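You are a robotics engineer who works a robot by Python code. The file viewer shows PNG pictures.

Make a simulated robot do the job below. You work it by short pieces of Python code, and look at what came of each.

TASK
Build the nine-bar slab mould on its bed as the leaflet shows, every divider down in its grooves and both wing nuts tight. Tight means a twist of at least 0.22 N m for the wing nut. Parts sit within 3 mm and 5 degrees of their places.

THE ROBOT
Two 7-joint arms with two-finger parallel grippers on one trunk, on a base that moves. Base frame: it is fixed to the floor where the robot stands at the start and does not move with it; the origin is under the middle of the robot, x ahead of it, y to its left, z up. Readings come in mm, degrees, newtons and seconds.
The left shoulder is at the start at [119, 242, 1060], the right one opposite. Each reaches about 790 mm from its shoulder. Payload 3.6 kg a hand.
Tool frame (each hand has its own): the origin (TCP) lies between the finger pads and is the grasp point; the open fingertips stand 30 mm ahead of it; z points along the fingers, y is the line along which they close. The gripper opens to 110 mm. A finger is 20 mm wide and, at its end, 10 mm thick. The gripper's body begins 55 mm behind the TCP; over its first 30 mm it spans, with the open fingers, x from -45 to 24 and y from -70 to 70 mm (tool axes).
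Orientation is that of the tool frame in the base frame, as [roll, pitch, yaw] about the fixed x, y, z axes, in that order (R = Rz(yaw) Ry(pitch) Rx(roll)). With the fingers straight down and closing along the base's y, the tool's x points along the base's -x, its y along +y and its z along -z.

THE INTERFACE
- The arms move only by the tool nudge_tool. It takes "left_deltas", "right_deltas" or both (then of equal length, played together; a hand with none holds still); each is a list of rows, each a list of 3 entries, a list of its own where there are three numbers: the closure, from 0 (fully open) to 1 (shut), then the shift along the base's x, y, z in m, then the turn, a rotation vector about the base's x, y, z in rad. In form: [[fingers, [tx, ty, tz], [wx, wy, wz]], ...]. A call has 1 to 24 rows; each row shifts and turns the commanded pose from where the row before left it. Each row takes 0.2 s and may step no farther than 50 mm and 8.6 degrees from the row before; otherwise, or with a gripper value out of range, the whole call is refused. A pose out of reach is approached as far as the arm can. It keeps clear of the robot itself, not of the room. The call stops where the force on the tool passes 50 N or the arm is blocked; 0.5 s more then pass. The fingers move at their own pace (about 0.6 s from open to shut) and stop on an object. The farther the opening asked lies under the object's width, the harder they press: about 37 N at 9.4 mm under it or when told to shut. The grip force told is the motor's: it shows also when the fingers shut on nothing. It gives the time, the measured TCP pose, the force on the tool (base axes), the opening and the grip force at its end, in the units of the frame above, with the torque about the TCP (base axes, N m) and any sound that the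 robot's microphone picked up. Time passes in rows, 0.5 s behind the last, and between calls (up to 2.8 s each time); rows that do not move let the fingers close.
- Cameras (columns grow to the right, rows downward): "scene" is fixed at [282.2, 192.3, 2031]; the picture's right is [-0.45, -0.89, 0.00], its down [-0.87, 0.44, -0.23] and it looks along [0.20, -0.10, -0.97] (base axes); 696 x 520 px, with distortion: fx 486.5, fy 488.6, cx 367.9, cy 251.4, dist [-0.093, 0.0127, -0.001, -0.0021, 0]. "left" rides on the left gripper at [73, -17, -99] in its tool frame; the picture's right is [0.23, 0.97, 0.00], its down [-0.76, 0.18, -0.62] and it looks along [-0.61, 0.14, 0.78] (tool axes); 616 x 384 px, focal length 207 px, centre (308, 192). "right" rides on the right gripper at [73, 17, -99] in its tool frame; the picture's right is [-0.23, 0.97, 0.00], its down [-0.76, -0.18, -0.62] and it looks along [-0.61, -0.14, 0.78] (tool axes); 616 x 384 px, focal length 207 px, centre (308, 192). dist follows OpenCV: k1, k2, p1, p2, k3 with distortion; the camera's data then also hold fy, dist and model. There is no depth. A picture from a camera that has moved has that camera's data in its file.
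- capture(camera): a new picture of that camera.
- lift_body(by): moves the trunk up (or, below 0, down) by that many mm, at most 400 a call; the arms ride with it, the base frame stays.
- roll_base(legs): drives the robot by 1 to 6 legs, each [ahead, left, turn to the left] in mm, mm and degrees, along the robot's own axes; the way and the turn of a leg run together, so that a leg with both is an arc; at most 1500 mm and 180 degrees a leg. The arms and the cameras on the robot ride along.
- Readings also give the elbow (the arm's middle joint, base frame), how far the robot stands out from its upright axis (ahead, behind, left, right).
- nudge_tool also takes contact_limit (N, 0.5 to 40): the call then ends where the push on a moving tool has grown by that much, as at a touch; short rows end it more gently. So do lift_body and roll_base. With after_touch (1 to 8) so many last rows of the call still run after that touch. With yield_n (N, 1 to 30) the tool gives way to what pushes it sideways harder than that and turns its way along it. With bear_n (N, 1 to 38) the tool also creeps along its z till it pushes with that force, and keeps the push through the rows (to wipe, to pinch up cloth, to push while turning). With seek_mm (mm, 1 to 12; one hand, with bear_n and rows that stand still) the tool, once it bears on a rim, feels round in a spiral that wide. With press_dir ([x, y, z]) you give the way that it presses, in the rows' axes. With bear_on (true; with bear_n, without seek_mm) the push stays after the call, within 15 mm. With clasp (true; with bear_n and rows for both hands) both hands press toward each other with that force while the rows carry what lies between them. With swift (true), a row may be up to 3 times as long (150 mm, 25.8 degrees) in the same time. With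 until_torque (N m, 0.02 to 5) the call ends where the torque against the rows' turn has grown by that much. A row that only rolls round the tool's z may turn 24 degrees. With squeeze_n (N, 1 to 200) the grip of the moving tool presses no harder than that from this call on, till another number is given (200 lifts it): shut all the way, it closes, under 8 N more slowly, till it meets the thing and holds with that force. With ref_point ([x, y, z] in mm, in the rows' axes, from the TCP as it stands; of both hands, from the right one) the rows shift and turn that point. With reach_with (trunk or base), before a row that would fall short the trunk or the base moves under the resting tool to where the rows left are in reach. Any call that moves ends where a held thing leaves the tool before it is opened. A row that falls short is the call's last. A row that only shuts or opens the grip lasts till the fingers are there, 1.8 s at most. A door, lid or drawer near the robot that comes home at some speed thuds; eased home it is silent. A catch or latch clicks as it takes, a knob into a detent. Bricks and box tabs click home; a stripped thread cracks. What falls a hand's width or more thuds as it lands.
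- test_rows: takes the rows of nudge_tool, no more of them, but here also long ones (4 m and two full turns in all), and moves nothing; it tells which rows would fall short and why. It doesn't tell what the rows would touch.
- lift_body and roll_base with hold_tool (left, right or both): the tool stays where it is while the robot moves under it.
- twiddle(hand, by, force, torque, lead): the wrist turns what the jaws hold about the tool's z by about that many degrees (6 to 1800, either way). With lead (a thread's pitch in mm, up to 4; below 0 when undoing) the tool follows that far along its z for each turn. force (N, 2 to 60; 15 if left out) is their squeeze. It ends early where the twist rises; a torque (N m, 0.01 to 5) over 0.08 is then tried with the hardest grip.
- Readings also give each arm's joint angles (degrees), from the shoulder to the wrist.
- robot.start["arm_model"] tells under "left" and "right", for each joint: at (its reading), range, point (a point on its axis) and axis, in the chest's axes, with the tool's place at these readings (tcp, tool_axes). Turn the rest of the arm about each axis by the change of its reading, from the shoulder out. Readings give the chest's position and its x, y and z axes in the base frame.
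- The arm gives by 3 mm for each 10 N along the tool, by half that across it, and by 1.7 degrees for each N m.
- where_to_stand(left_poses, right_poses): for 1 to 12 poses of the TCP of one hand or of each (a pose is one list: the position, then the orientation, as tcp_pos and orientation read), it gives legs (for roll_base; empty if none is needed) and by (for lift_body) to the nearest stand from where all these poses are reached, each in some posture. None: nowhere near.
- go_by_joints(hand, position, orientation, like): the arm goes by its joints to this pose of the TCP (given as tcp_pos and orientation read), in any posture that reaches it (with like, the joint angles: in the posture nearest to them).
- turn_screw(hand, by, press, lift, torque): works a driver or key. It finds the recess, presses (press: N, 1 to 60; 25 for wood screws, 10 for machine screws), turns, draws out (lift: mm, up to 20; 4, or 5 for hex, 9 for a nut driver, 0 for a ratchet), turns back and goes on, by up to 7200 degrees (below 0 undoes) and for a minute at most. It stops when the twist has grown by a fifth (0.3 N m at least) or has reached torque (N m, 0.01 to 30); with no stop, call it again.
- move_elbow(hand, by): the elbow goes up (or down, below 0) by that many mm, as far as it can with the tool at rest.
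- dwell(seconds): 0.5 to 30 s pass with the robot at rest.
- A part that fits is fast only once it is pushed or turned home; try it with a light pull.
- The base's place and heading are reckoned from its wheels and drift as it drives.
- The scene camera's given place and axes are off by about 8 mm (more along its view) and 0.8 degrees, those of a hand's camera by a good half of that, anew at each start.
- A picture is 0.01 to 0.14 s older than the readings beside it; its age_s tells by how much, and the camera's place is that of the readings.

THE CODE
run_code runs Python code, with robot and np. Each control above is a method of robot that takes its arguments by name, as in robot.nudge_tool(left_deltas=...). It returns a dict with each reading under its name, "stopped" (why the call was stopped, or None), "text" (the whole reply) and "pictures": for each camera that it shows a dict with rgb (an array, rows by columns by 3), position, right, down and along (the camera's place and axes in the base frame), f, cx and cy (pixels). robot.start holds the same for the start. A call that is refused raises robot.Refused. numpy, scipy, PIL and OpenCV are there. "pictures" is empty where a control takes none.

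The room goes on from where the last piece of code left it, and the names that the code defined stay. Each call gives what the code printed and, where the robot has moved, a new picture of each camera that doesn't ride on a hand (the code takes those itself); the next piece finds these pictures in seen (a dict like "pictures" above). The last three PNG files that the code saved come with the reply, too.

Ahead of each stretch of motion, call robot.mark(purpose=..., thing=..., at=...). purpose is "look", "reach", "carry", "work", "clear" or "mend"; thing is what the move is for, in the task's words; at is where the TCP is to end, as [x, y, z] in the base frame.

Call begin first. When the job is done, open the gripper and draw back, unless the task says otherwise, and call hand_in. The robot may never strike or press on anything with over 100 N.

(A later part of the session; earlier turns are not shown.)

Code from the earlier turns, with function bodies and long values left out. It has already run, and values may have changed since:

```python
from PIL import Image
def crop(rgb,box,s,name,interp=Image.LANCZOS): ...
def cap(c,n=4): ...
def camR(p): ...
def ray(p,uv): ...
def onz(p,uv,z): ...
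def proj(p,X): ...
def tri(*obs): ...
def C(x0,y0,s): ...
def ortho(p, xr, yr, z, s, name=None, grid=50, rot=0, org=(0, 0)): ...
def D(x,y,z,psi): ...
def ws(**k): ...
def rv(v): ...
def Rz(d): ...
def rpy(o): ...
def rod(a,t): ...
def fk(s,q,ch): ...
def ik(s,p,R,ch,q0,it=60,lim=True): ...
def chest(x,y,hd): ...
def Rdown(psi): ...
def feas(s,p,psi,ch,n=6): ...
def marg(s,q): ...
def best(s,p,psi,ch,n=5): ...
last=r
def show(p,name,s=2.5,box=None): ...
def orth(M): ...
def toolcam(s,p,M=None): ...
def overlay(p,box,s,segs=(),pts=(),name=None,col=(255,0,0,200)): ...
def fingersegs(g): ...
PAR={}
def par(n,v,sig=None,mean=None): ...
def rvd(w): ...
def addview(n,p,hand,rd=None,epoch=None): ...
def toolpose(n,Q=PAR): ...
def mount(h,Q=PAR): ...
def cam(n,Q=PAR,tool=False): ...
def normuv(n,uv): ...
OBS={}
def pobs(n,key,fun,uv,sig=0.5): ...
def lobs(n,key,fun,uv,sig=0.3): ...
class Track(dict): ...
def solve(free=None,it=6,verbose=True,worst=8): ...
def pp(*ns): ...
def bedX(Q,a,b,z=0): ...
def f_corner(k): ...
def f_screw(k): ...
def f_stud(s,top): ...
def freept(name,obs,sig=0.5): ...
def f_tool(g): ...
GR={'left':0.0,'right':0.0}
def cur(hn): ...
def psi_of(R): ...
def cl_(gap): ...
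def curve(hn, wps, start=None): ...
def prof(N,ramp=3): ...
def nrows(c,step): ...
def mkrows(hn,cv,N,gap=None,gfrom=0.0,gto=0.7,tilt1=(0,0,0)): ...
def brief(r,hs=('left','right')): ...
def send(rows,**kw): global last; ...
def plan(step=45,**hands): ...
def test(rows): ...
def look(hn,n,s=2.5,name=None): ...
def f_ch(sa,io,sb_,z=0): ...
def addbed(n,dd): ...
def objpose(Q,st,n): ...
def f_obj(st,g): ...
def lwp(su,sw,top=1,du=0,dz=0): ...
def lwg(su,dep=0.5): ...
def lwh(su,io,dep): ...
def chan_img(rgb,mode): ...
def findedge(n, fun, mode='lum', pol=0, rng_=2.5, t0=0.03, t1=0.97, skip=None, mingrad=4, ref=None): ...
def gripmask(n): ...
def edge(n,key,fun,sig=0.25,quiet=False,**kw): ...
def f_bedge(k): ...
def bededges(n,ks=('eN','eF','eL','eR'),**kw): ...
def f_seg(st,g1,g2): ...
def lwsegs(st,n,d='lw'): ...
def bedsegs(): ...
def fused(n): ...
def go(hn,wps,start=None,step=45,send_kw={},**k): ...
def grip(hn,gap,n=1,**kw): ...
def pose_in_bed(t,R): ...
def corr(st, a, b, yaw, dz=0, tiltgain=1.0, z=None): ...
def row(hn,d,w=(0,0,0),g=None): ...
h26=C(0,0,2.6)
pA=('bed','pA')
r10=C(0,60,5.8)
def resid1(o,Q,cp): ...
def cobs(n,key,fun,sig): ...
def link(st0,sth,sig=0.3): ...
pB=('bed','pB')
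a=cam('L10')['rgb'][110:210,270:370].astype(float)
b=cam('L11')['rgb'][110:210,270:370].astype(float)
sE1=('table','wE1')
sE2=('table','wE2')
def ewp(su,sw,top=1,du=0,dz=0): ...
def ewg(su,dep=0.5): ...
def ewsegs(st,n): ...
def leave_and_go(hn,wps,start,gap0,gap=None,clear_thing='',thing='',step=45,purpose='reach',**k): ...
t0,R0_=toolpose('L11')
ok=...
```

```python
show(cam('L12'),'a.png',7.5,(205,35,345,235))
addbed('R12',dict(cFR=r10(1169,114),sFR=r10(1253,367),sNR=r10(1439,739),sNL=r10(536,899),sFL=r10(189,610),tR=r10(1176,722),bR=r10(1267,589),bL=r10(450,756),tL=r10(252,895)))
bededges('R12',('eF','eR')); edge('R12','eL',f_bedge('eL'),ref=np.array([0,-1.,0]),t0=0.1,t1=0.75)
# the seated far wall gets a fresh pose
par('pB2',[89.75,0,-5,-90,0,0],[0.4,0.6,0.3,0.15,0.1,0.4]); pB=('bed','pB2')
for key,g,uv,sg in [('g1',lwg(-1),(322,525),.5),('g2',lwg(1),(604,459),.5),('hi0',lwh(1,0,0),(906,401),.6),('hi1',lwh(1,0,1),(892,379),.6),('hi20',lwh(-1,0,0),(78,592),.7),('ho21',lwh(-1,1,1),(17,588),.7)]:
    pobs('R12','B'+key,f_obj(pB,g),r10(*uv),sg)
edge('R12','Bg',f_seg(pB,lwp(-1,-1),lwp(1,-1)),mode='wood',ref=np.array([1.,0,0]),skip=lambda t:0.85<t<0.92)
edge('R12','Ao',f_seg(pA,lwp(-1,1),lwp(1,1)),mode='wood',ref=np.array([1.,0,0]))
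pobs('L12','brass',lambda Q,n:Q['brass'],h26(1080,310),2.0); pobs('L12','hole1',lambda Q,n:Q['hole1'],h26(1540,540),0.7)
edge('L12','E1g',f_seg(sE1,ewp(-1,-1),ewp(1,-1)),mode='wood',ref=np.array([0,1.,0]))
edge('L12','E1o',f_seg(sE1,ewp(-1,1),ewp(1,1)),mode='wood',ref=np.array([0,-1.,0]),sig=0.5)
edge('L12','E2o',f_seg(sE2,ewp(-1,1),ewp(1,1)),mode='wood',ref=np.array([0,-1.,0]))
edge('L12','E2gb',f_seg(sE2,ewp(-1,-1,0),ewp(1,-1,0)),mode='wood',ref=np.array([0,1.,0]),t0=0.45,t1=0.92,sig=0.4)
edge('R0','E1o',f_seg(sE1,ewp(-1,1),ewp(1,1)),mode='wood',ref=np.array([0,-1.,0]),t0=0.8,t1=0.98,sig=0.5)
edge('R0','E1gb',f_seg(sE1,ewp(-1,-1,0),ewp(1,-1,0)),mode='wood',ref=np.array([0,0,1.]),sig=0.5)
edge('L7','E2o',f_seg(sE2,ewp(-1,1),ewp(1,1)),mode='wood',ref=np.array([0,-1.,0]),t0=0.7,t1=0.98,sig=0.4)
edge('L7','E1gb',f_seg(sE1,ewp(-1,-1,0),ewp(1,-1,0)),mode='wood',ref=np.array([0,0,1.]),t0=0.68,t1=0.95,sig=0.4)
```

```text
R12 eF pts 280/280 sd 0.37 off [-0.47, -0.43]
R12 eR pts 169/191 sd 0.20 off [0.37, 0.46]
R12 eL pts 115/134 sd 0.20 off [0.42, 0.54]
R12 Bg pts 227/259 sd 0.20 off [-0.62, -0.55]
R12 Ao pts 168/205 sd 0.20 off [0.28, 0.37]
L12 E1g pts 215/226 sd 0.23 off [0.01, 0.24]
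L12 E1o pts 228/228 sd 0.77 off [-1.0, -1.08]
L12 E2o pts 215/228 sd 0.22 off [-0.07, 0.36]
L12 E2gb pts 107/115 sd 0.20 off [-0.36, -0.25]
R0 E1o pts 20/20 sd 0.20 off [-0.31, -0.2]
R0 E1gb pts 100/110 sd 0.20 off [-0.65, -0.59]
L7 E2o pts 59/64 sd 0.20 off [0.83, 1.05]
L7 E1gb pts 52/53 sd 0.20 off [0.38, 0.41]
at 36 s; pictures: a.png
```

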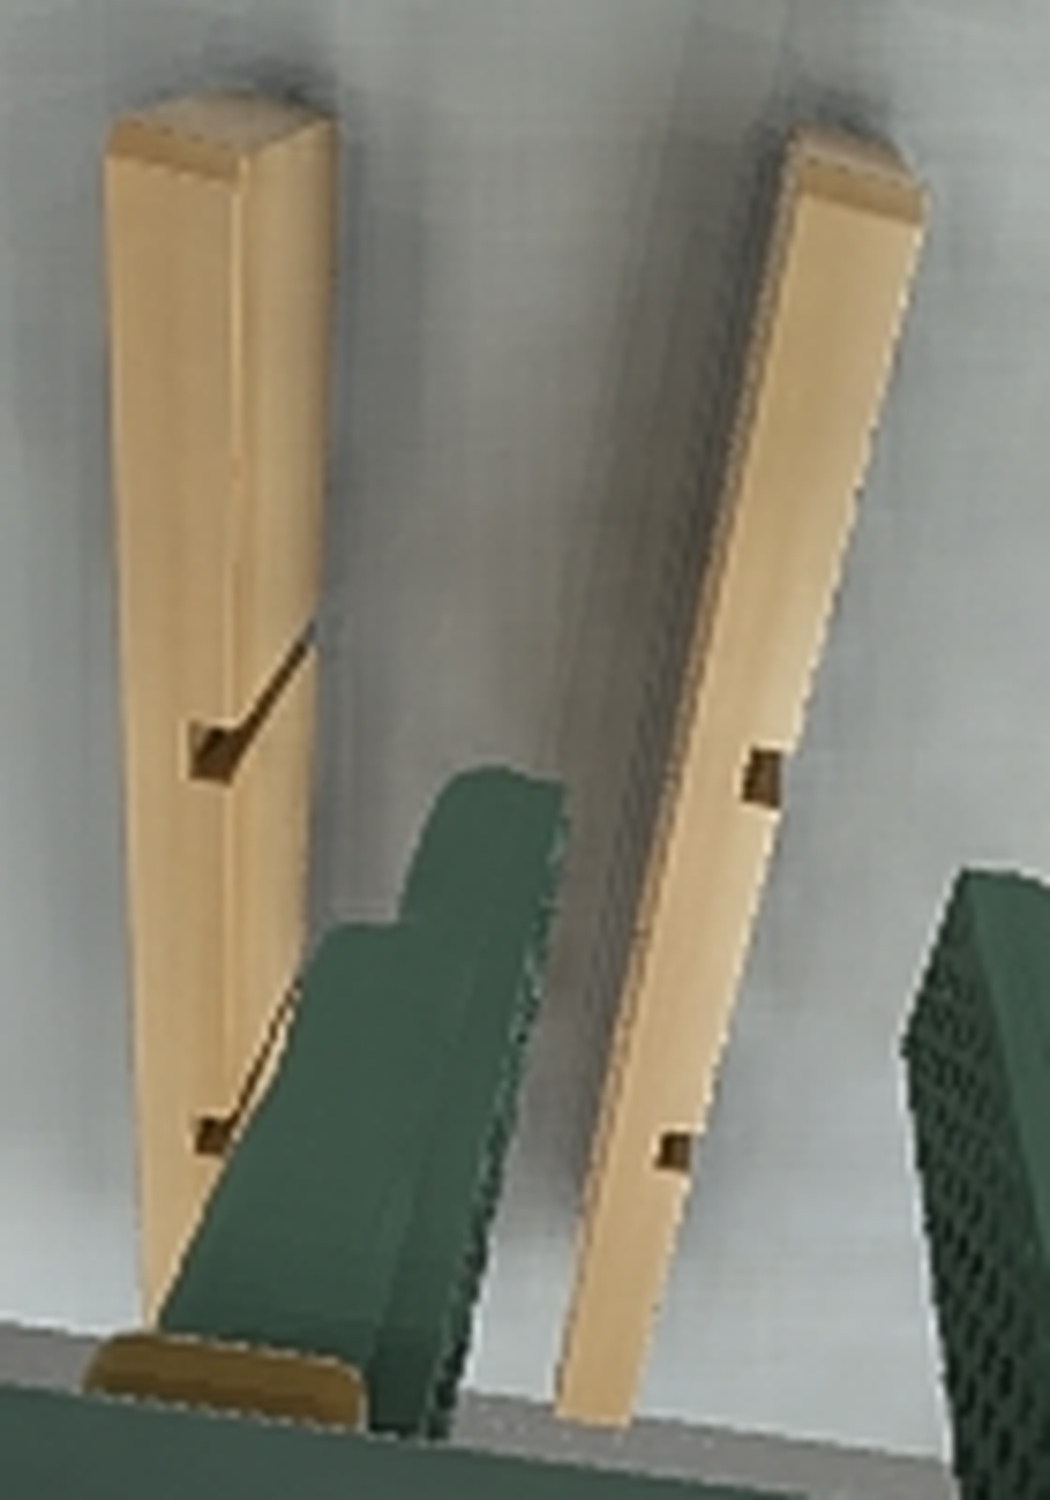

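```python
par('ch',[3.0],[1])
def ewc(su,sw,low=0): return lambda Q:(su*(Q['ew'][0]-Q['ch'][0]*(1-low)),sw*Q['ew'][1],Q['ew'][2]-Q['ch'][0]*low)
l12=C(205,35,7.5); l7c=C(0,150,10)
OBS.pop(('L12','E1o'))
for st,nm,lst in ((sE1,'E1',[('g2',ewg(1),(766,779),.4),('g1',ewg(-1),(675,1152),.4),('c1',ewc(1,1),(797,190),.6),('c2',ewc(1,-1),(922,226),.6),('c3',ewc(1,1,1),(806,163),.7),('c4',ewc(1,-1,1),(928,194),.7),('c5',ewc(-1,1),(556,1416),.5),('c6',ewc(-1,-1),(628,1428),.5)]),
                  (sE2,'E2',[('g2',ewg(1),(212,753),.4),('g1',ewg(-1),(212,1137),.4),('c1',ewc(1,1),(104,153),.6),('c2',ewc(1,-1),(237,181),.6),('c3',ewc(1,1,1),(116,124),.7),('c4',ewc(1,-1,1),(247,154),.7)])):
    for key,g,uv,sg in lst: pobs('L12',nm+key,f_obj(st,g),l12(*uv),sg)
pobs('L7','E1c1',f_obj(sE1,ewc(1,1)),l7c(853,423),.7); pobs('L7','E1c2',f_obj(sE1,ewc(1,-1)),l7c(942,400),.6)
pobs('L7','E2c1',f_obj(sE2,ewc(1,1)),l7c(480,578),.7); pobs('L7','E2c2',f_obj(sE2,ewc(1,-1)),l7c(563,565),.6)
solve(worst=4); pp('ew','ch','wE1','wE2','pB2','pA','table','m_left')
t,R=objpose(PAR,sE1,None); g=t+R@[23,0,0]; g[2]=t[2]+PAR['ew'][2]+8; yb=PAR['wE1'][2]; print(g)
robot.mark(purpose='reach',thing='end wall',at=g.round().tolist())
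r=go('left',[(g[0]+1.5,g[1],885,yb),(*g,yb)],start=toolpose('L12'),step=25,gap=28)
look('left','L13'); 
edge('L13','E1g',f_seg(sE1,ewp(-1,-1),ewp(1,-1)),mode='wood',ref=np.array([0,1.,0]),rng_=4)
solve(verbose=False); t,R=objpose(PAR,sE1,None); tt,Rt=toolpose('L13'); print('wall in tool',Rt.T@(t-tt),psi_of(Rt)-psi_of(R))
overlay(cam('L13'),(200,0,420,250),5.5,ewsegs(sE1,'L13'),name='a.png')
if abs((Rt.T@(t-tt))[1])<1.5: r=grip('left',0); look('left','L14'); show(cam('L14'),'b.png',5.5,(200,0,420,250))
```

```text
n 668 rms z 0.54
   ('L1', 'tip2') [-0.95, -2.07]
   ('R11', 'cFR') [-0.78, 0.15]
   ('R10', 'cFR') [-0.77, 0.34]
   ('R12', 'Bhi20') [1.32, 0.33]
ew [85.06, 5.88, 44.33, 27.42, 4.74] +- [0.4, 0.1, 0.43, 0.24, 0.42]
ch [2.23] +- [0.23]
wE1 [603.67, 471.13, -7.03] +- [0.52, 0.39, 0.12]
wE2 [600.69, 533.06, -7.15] +- [0.55, 0.51, 0.14]
pB2 [89.9, -0.02, -4.96, -90.04, 0.02, 0.16] +- [0.29, 0.46, 0.27, 0.09, 0.09, 0.32]
pA [-89.88, 0.09, -4.84, 90.0, -0.04, 0.21] +- [0.31, 0.36, 0.26, 0.1, 0.08, 0.33]
table [802.1] +- [1.07]
m_left [-3.59, 3.29, 2.11, -0.41, -0.3, 0.37] +- [0.25, 0.16, 1.04, 0.04, 0.05, 0.04]
[626.5 468.3 854.4]
t 37.0 stopped: None
left [626.1, 468.6, 855.5] [-180.0, -0.4, -7.1] F [0.6, -0.2, 0.0] T [0.03, 0.02, -0.02] gap 27.8 0.1 
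     q [116.3, 130.8, -94.4, 99.9, -134.4, 115.4, -45.7] elb [337.9, 437.0, 1025.7]
  | left joints allow a turn about the tool's z of: [140.0, -230.0]
chest [220.0, -70.2, 1067.7] [137.4, -20.9, -30.5]
L13 E1g pts 214/288 sd 0.20 off [-0.23, -0.54]
wall in tool [-23.5   0.1  53.7] -0.10022092422031914
t 37.6 stopped: None
left [626.5, 468.5, 855.5] [180.0, -0.4, -6.8] F [-0.4, 0.0, 0.9] T [-0.02, -0.03, 0.04] gap 11.2 37.0 
     q [116.3, 130.7, -94.4, 99.8, -134.4, 115.4, -45.4] elb [337.9, 437.0, 1025.7]
  | left joints allow a turn about the tool's z of: [140.0, -230.0]
chest [220.0, -70.2, 1067.7] [137.4, -20.9, -30.5]
at 38 s; pictures: scene, a.png, b.png
```

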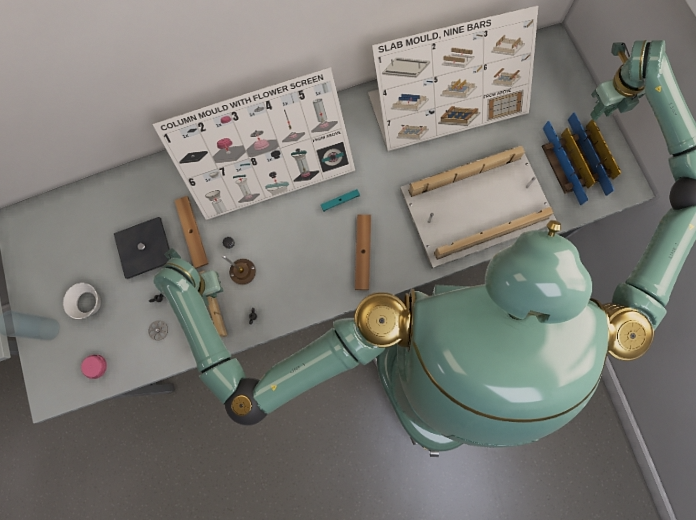

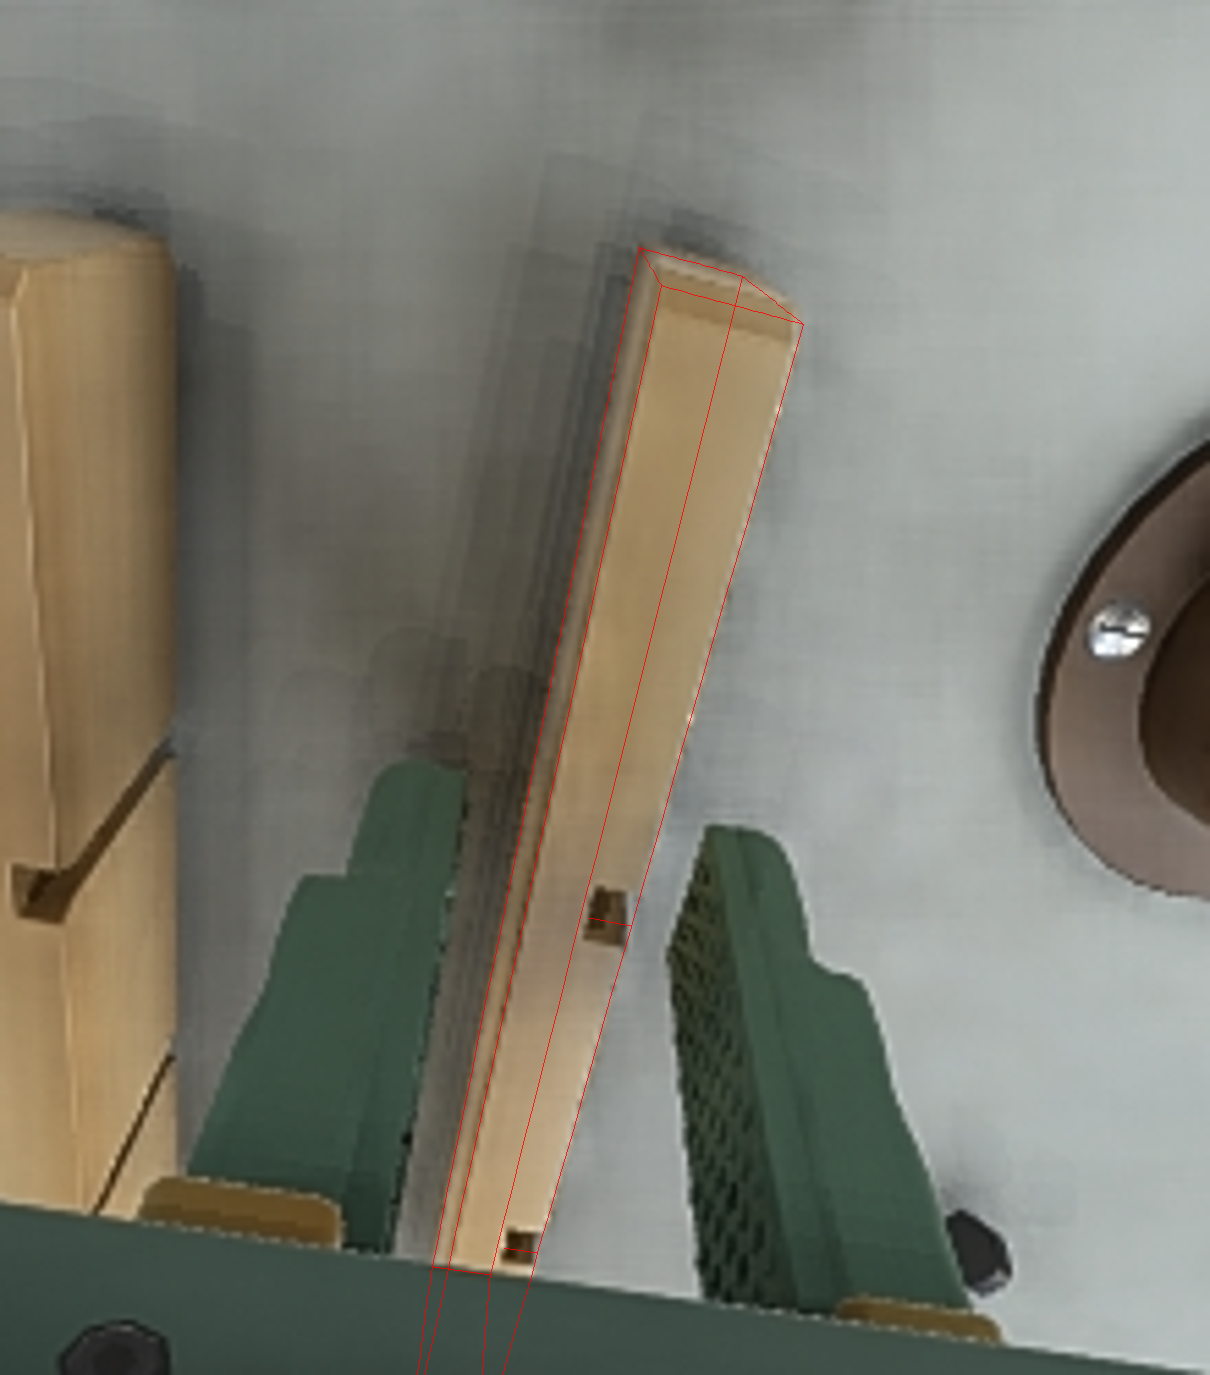

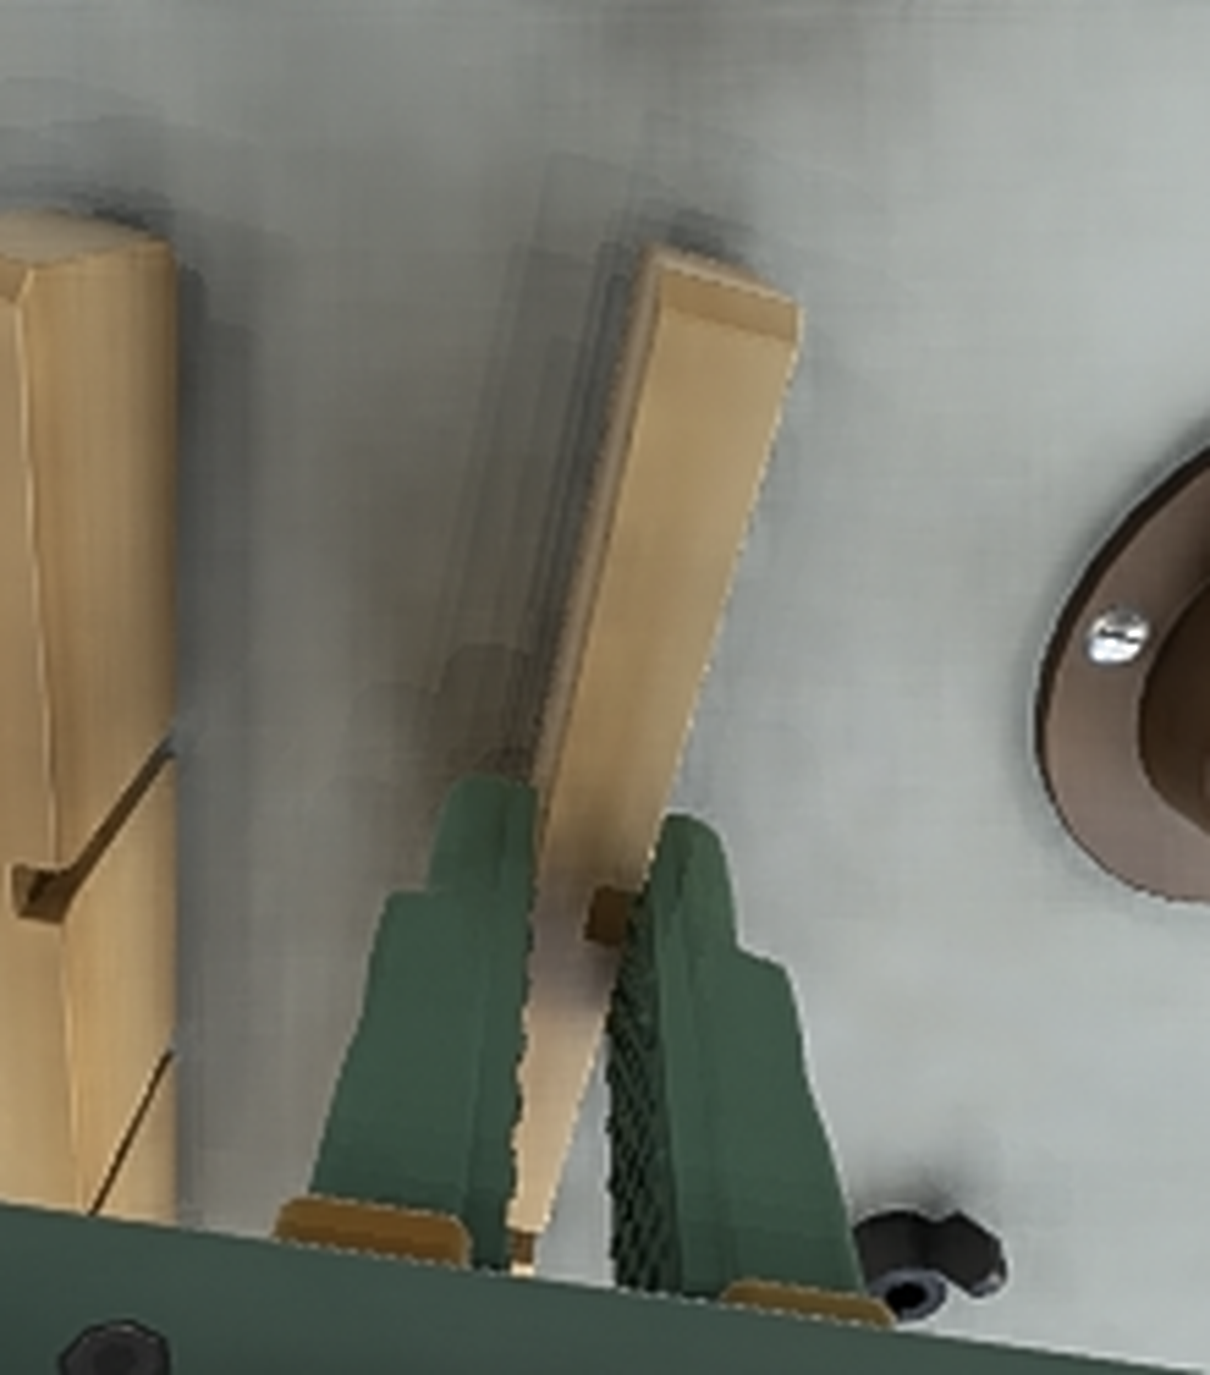

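```python
c13=C(200,0,5.5)
for key,g,uv,sg in [('g2',ewg(1),(608,916),.5),('g1',ewg(-1),(520,1249),.4),('c1',ewc(1,1),(660,307),.7),('c2',ewc(1,-1),(797,346),.7)]: pobs('L13','E1'+key,f_obj(sE1,g),c13(*uv),sg)
pobs('L13','E2g2',f_obj(sE2,ewg(1)),c13(41,895),.6)
t,R=toolpose('L14')
wps=[(t[0],t[1],t[2]+35,-7),(600,468,945,-7),(552,400,975,-7),(585,240,985,-7),(610,40,985,-7),(572,-118,965,-7.1),(565.6,-136.9,945,-7.14),(565.6,-136.9,928,-7.14)]
cv=curve('left',wps,(t,R)); rows={'left':mkrows('left',cv,nrows(cv[1],45))}; r=test(rows)
if 'every row' in r['text']:
    robot.mark(purpose='carry',thing='end wall',at=[566,-137,928])
    r=send(rows)
    look('left','L15'); look('right','R15')
    par('hE1',[-23.5,0,53.7,0,0,0.4],[3,0.3,3,0.3,0.3,0.6]); hE15=('hand','hE1','L15'); link(sE1,('hand','hE1','L14'))
    def allsegs(n): return lwsegs(pA,n)+lwsegs(pB,n)
    overlay(cam('L15'),(0,0,616,300),2.6,ewsegs(hE15,'L15')+allsegs('L15'),name='a.png'); overlay(cam('R15'),(0,90,200,260),7.5,ewsegs(hE15,'R15')+allsegs('R15'),name='b.png'); show(cam('L15'),'c.png',6,(200,0,440,250))
    print(pose_in_bed(*objpose(PAR,hE15,None)).round(2).tolist())
```

```text
20 rows: every row is in reach
t 42.0 stopped: None
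left [565.6, -134.9, 927.9] [179.9, 0.0, -7.4] F [-0.1, -0.3, -0.8] T [-0.01, 0.01, -0.01] gap 11.2 37.4 
     q [104.8, 35.6, -76.7, 123.4, -128.5, 126.2, 67.0] elb [676.7, 124.5, 1061.0]
  | left joints allow a turn about the tool's z of: [250.0, -130.0]
chest [222.6, -71.2, 1064.5] [137.4, -20.9, -30.5]
[-0.85, 125.27, 54.66, -0.24, -0.05, -0.4]
at 42 s; pictures: scene, a.png, b.png, c.png
```

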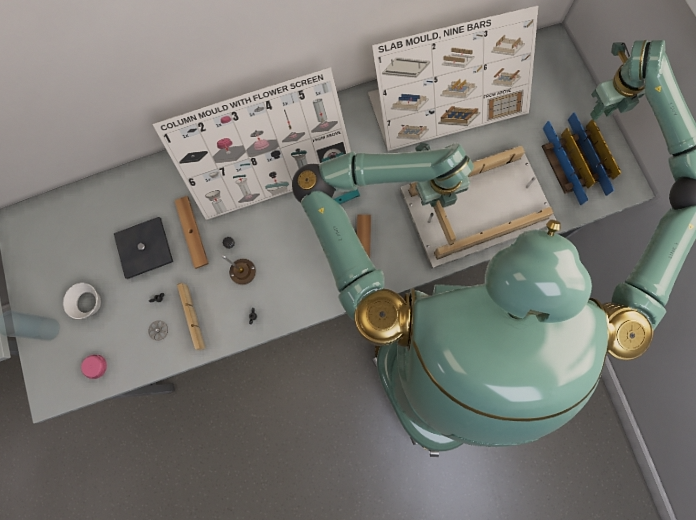

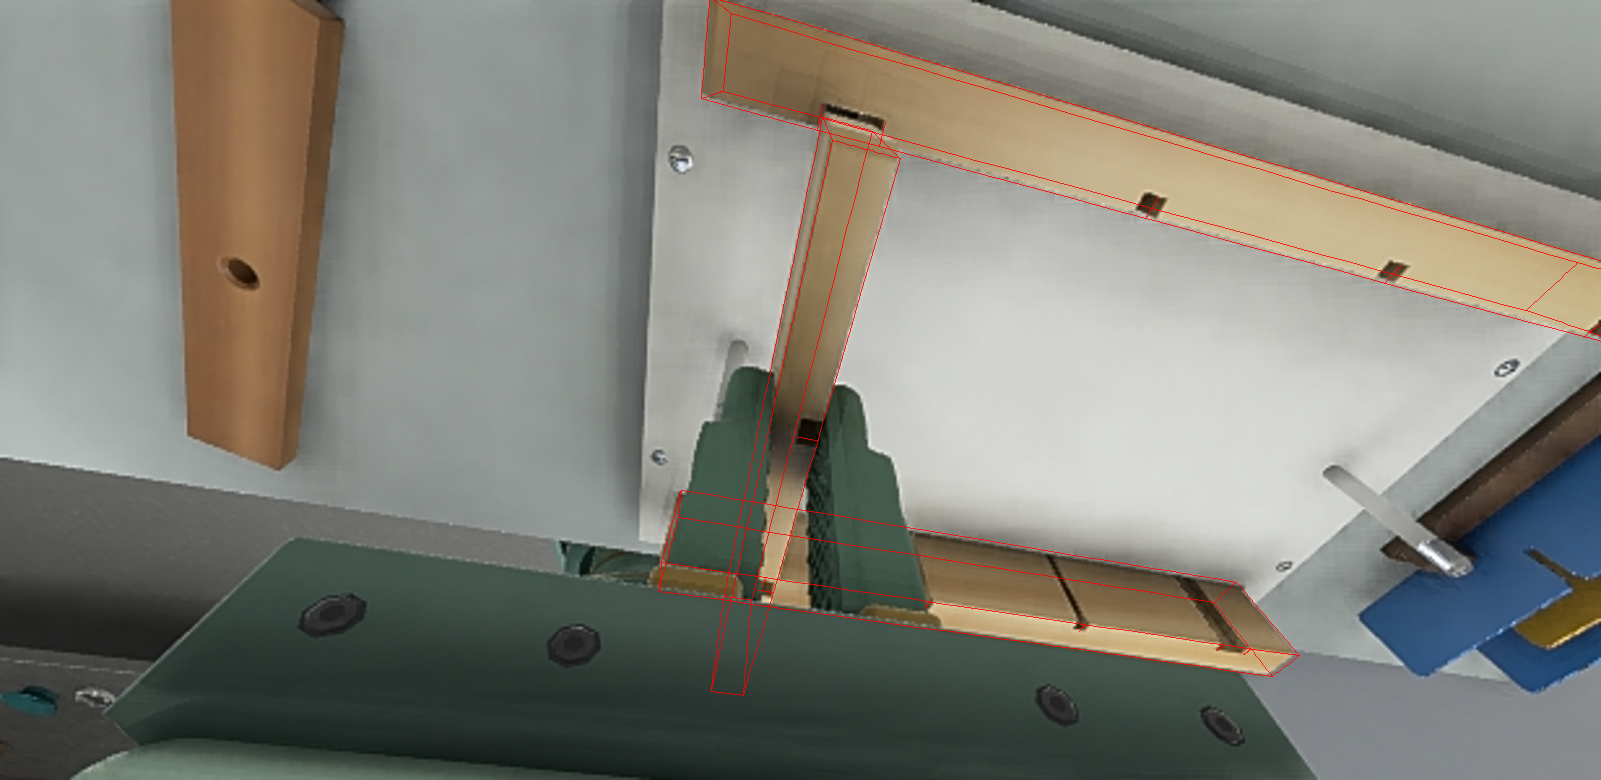

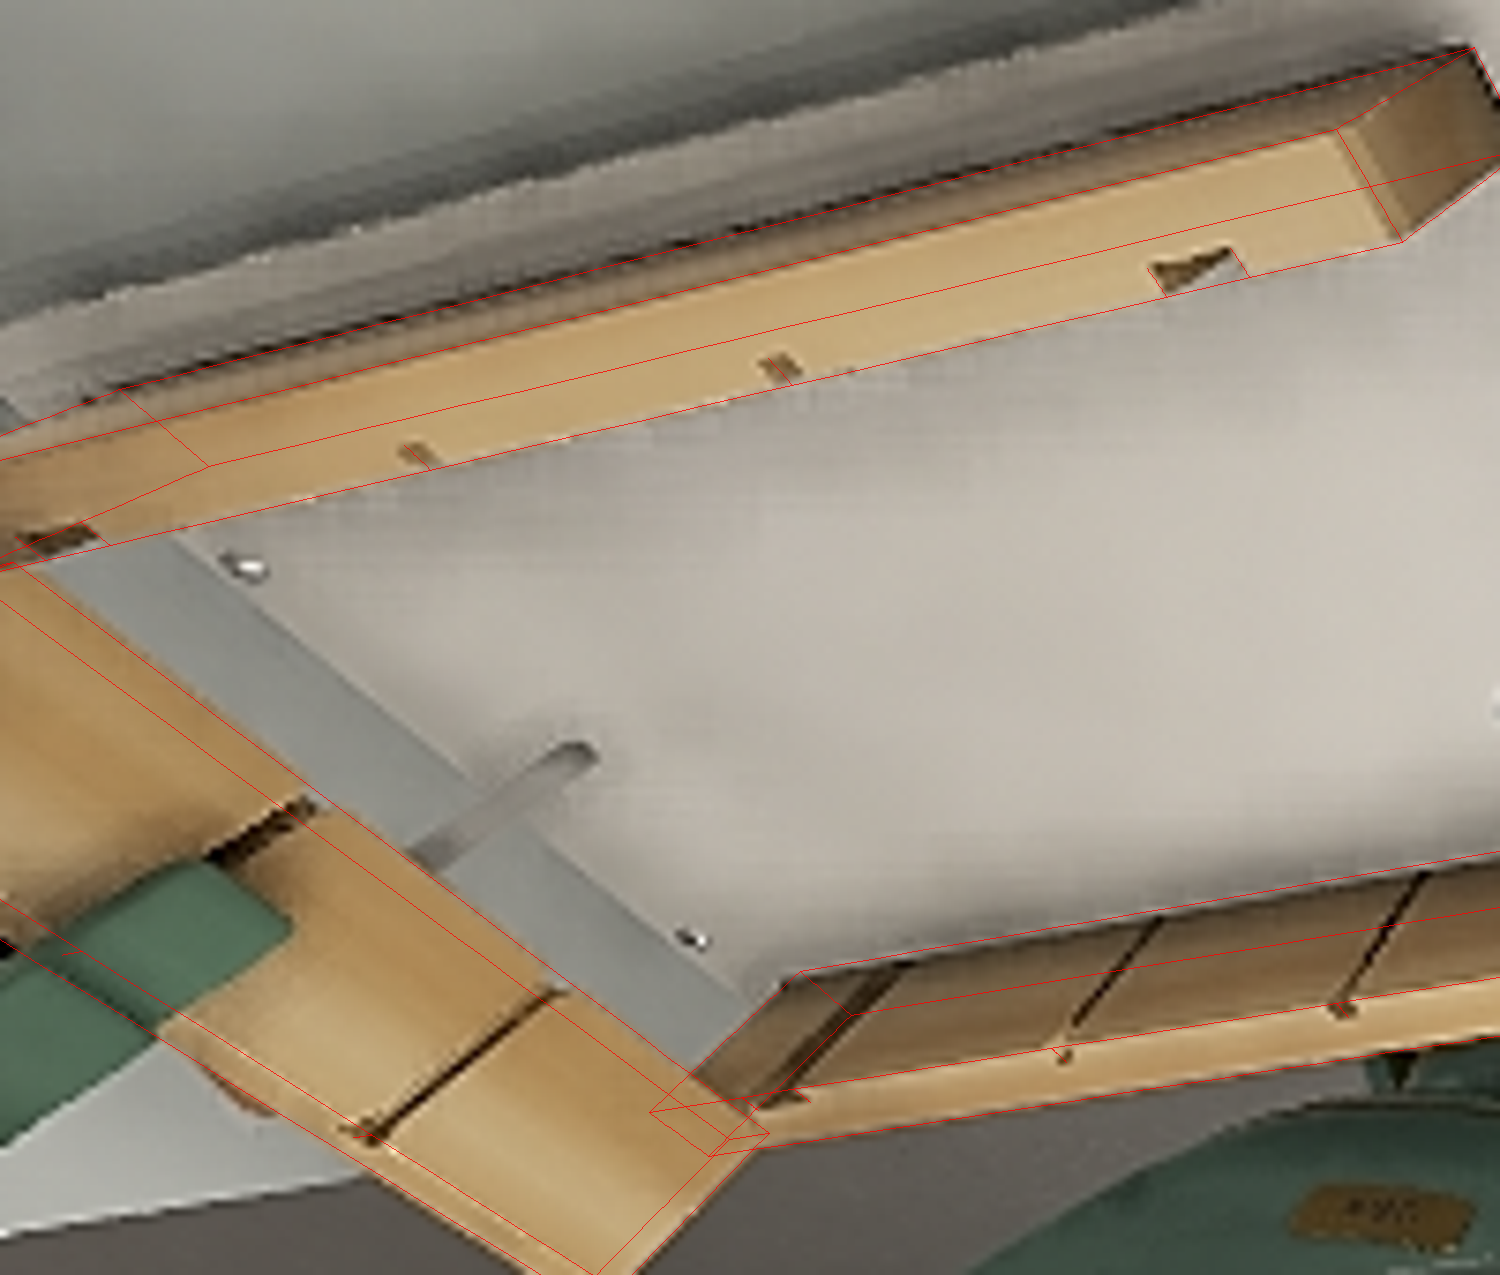

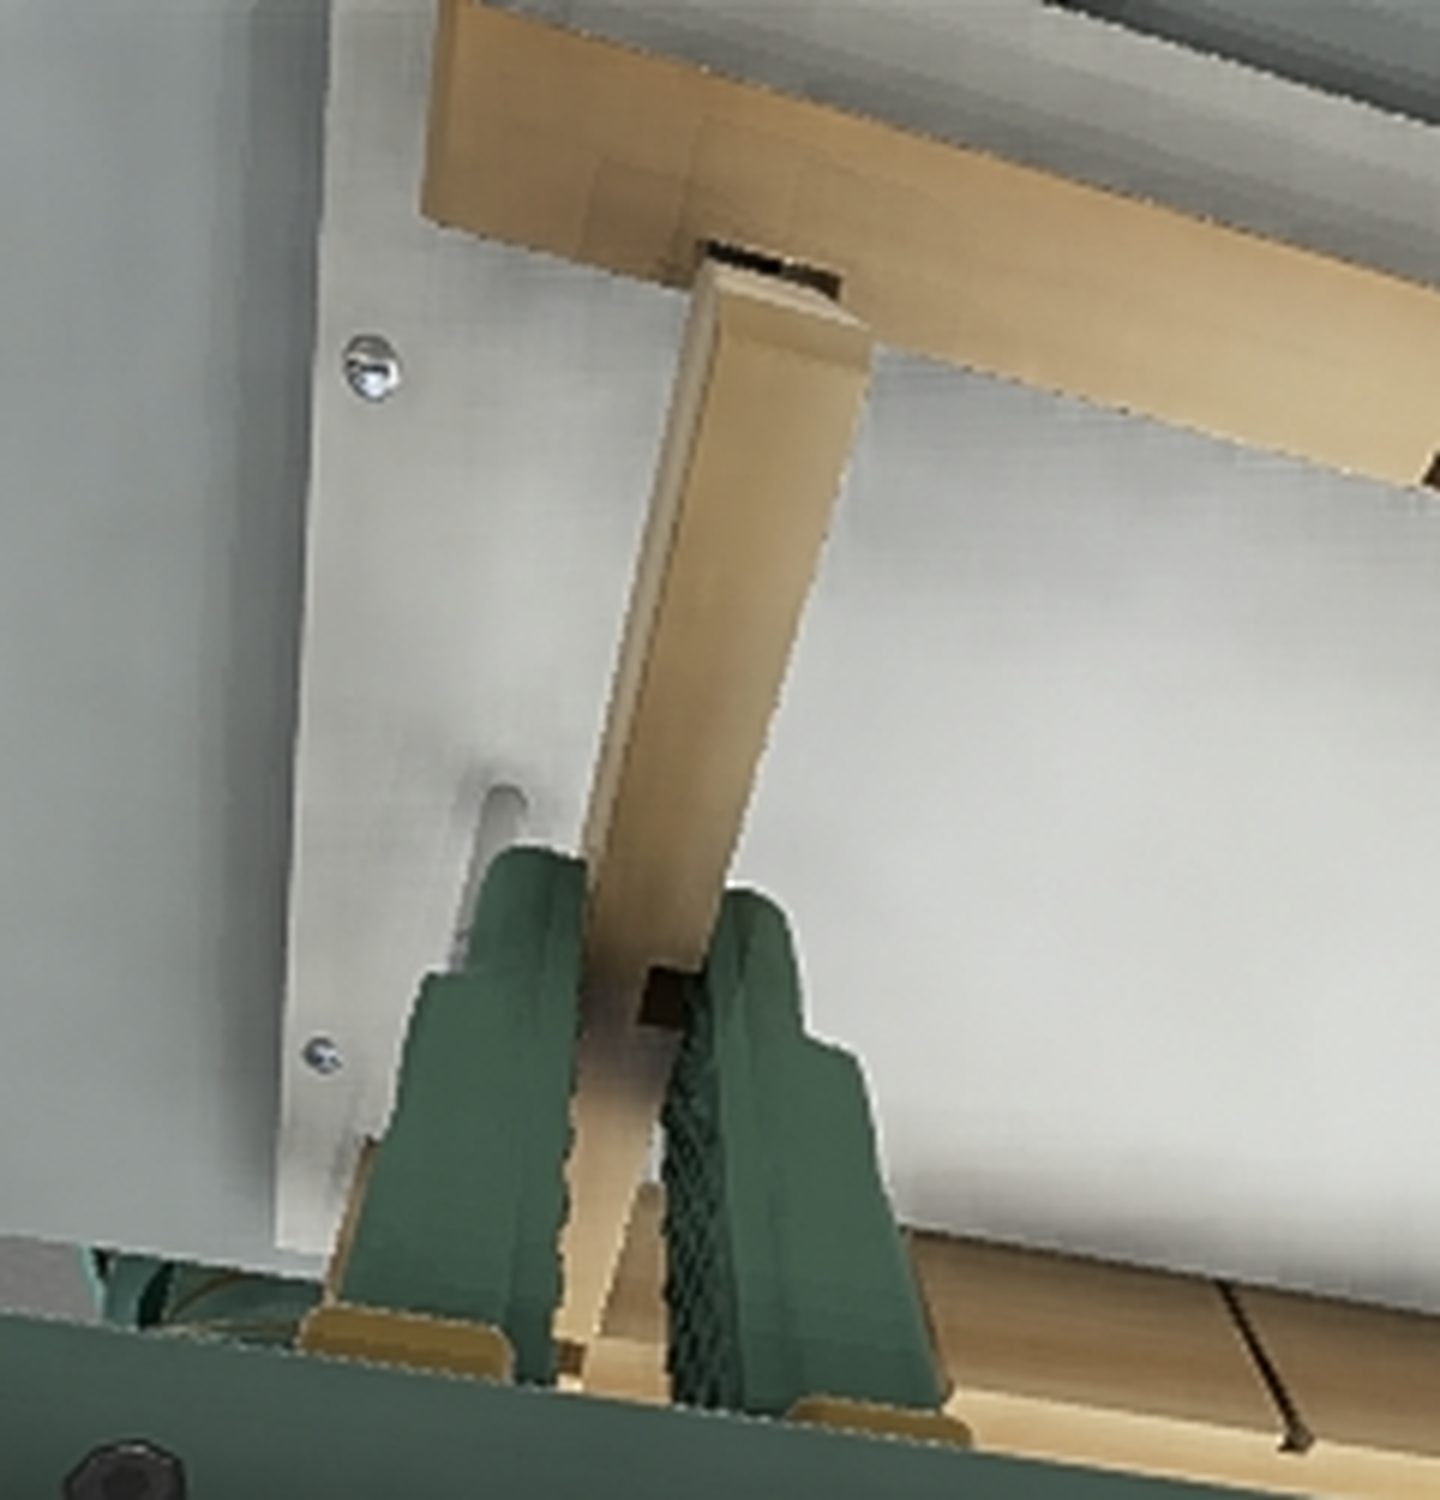

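```python
c15=C(200,0,6); r15=C(0,90,7.5)
addbed('L15',dict(sFL=c15(373,369),sNL=c15(322,1055),bL=c15(503,808),cNL=c15(275,1247),sFR=h26(1506,368),sNR=h26(1284,566),bR=h26(1334,474),tR=h26(1459,566)))
pobs('L15','hole1',lambda Q,n:Q['hole1'],h26(239,272),0.8)
for key,g,uv,sg in [('g1',lwg(-1),h26(1151,205),.5),('g2',lwg(1),h26(1393,271),.5),('ho1',lwh(-1,1,1),c15(703,238),.6),('hi1',lwh(-1,0,1),c15(842,274),.6)]: pobs('L15','B'+key,f_obj(pB,g),uv,sg)
pobs('L15','Ag1',f_obj(pA,lwg(-1)),c15(1296,1438),.6)
edge('L15','Bg',f_seg(pB,lwp(-1,-1),lwp(1,-1)),mode='wood',ref=np.array([1.,0,0]),t0=0.2,t1=0.85)
edge('L15','Bo',f_seg(pB,lwp(-1,1),lwp(1,1)),mode='wood',ref=np.array([-1.,0,0]),t0=0.1,t1=0.85)
edge('L15','Ao',f_seg(pA,lwp(-1,1),lwp(1,1)),mode='wood',ref=np.array([1.,0,0]),t0=0.03,t1=0.4)
bededges('L15',('eL','eF'))
for key,g,uv,sg in [('g1',ewg(-1,0.9),c15(570,1360),1.2),('g2',ewg(1,1),c15(644,993),.6),('c1',ewc(1,1),c15(718,333),.7),('c2',ewc(1,-1),c15(870,376),.7),('c3',ewc(1,1,1),c15(722,297),.7),('c4',ewc(1,-1,1),c15(875,332),.7)]: pobs('L15','E1'+key,f_obj(hE15,g),uv,sg)
edge('L15','E1g',f_seg(hE15,ewp(-1,-1),ewp(1,-1)),mode='wood',ref=np.array([0,1.,0]),t0=0.72)
edge('L15','E1ob',f_seg(hE15,ewp(-1,1,0),ewp(1,1,0)),mode='wood',ref=np.array([0,-1.,0]),t0=0.6,t1=0.94,sig=0.5)
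addbed('R15',dict(sFL=r15(245,566),sNL=r15(694,939),bL=r15(579,753)))
bededges('R15',('eF','eR'))
pobs('R15','Bg1',f_obj(pB,lwg(-1)),r15(418,454),.5); pobs('R15','Bg2',f_obj(pB,lwg(1)),r15(782,367),.5)
pobs('R15','E1g1',f_obj(hE15,ewg(-1)),r15(360,1134),.6)
edge('R15','E1gb',f_seg(hE15,ewp(-1,-1,0),ewp(1,-1,0)),mode='wood',ref=np.array([0,0,1.]),t0=0.15,t1=0.93,sig=0.4)
edge('R15','E1o',f_seg(hE15,ewp(-1,1),ewp(1,1)),mode='wood',ref=np.array([0,0,-1.]),t0=0.05,t1=0.3,sig=0.4)
solve(worst=5); pp('hE1','ew','lw','pA','pB2','stud','bed','v_L15'); print(pose_in_bed(*objpose(PAR,hE15,None)).round(2).tolist())
overlay(cam('L15'),(290,20,370,100),14,ewsegs(hE15,'L15')+allsegs('L15'),name='a.png')
```

```text
L15 Bg pts 354/356 sd 0.20 off [-1.11, -0.88]
L15 Bo pts 425/425 sd 0.20 off [-0.25, -0.17]
L15 Ao none
L15 eL pts 287/287 sd 0.22 off [-0.05, 0.18]
L15 eF pts 343/343 sd 0.20 off [-0.6, -0.24]
L15 E1g pts 117/122 sd 0.20 off [-0.16, -0.32]
L15 E1ob pts 114/121 sd 0.20 off [0.03, -0.17]
R15 eF pts 280/280 sd 0.43 off [-0.38, -0.36]
R15 eR pts 168/191 sd 0.20 off [0.1, 0.12]
R15 E1gb pts 129/144 sd 0.20 off [-0.11, 0.77]
R15 E1o pts 42/42 sd 0.20 off [-0.76, -0.47]
n 754 rms z 0.57
   ('L1', 'tip2') [-0.84, -2.1]
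   ('L15', 'Ag1') [0.2, 1.42]
   ('L15', 'bR') [-0.92, -1.3]
   ('L15', 'E1g1') [-2.56, -0.06]
   ('R11', 'cFR') [-0.8, 0.15]
hE1 [-23.02, 0.09, 53.61, 0.13, 0.06, -0.51] +- [0.41, 0.2, 1.02, 0.16, 0.23, 0.26]
ew [85.28, 5.89, 44.19, 27.56, 4.86] +- [0.3, 0.07, 0.34, 0.17, 0.25]
lw [159.57, 9.1, 50.22, 39.45, 115.1, 130.91, 5.09] +- [0.36, 0.05, 0.25, 0.15, 0.21, 0.23, 0.13]
pA [-89.92, 0.17, -4.88, 90.0, -0.04, 0.27] +- [0.3, 0.32, 0.24, 0.1, 0.08, 0.33]
pB2 [89.92, -0.04, -5.11, -90.01, 0.01, 0.18] +- [0.27, 0.23, 0.24, 0.05, 0.09, 0.31]
stud [142.33, 62.78] +- [0.2, 0.3]
bed [527.12, -255.91, 819.05, -7.16] +- [0.15, 0.15, 1.0, 0.03]
v_L15 [-0.24, -0.06, 0.36, -0.02, -0.0, 0.03] +- [0.23, 0.23, 0.24, 0.04, 0.05, 0.04]
[-0.69, 125.06, 55.26, -0.06, -0.0, 0.5]
at 42 s; pictures: a.png
```

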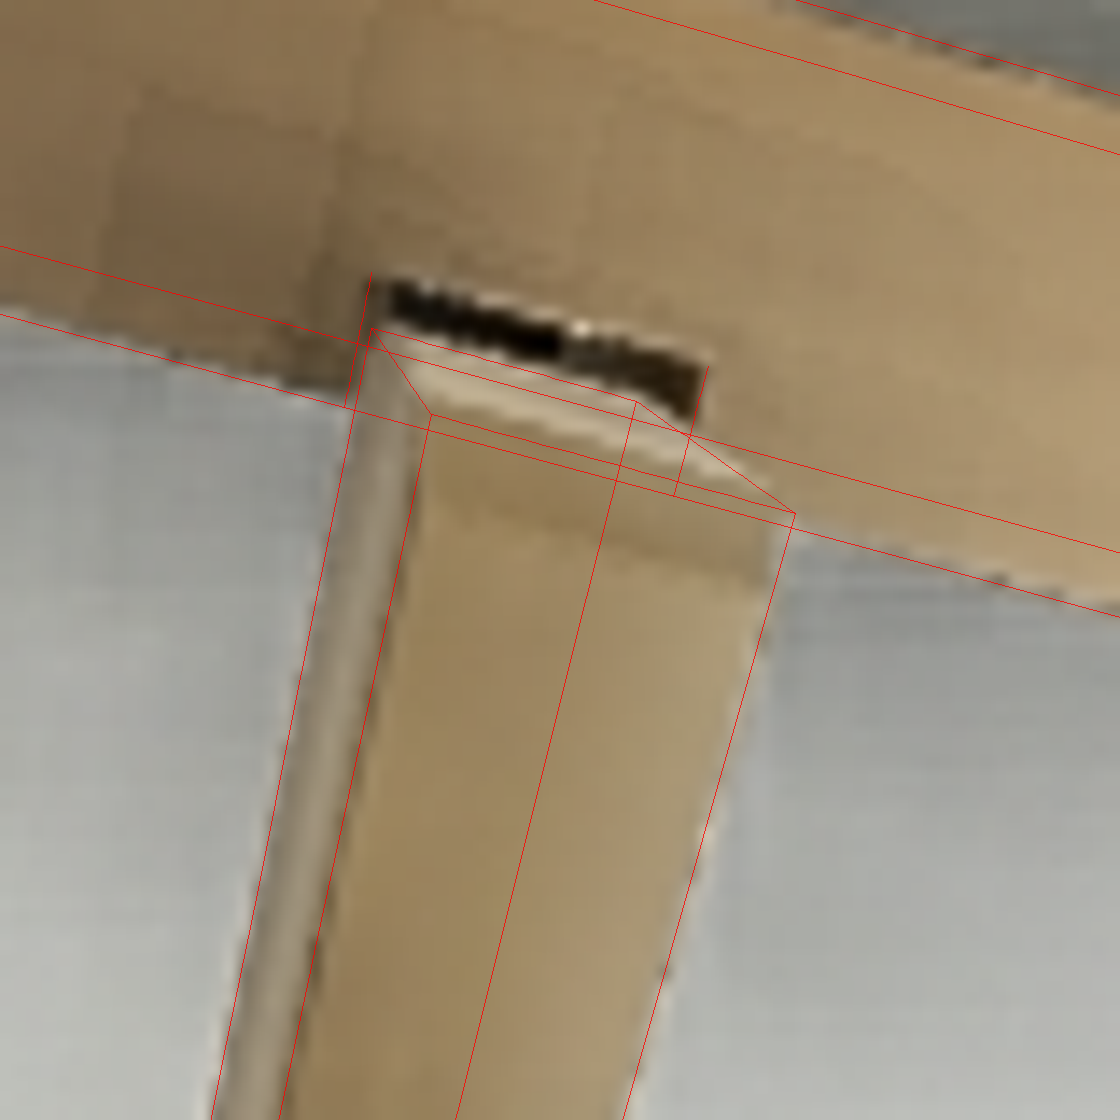

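```python
d,w=corr(hE15,0,123.05,0,dz=-5,tiltgain=0.9); print(d,np.degrees(w).round(2).tolist())
robot.mark(purpose='carry',thing='end wall',at=[566,-137,873])
z0=last['left_tcp_pos'][2]
r=send({'left':[row('left',d,w)]+[row('left',[0,0,-3])]*3+[row('left',[0,0,-5])]*7+[row('left',[0,0,-3])]*4},contact_limit=12)
print('sank',z0-last['left_tcp_pos'][2])
look('left','L16'); look('right','R16'); hE16=('hand','hE1','L16')
print(pose_in_bed(*objpose(PAR,hE16,None)).round(2).tolist())
show(cam('L16'),'a.png',6,(200,0,440,250)); show(cam('R16'),'b.png',7.5,(0,90,200,260))
```

```text
[ 0.  -2.  -4.8] [-0.05, -0.45, 0.06]
t 45.8 stopped: stopped in row 15 (left hand): the force on the tool changed by as much as was asked; the commanded pose now lies on the row's line, as far along as the tool got
left [563.2, -138.5, 873.5] [179.9, -0.5, -7.3] F [0.1, -1.0, 3.0] T [0.04, 0.08, 0.0] gap 11.2 37.0 
     q [98.3, 36.0, -80.6, 124.5, -134.2, 120.6, 69.8] elb [674.1, 129.9, 1025.6]
  | left joints allow a turn about the tool's z of: [260.0, -120.0]
  | stopped in row 15 (left hand): the force on the tool changed by as much as was asked; the commanded pose now lies on the row's line, as far along as the tool got
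chest [222.4, -71.1, 1064.4] [137.4, -20.9, -30.5]
sank 54.39999999999998
[-0.73, 121.62, 1.04, -0.03, -0.08, -0.0]
at 46 s; pictures: scene, a.png, b.png
```

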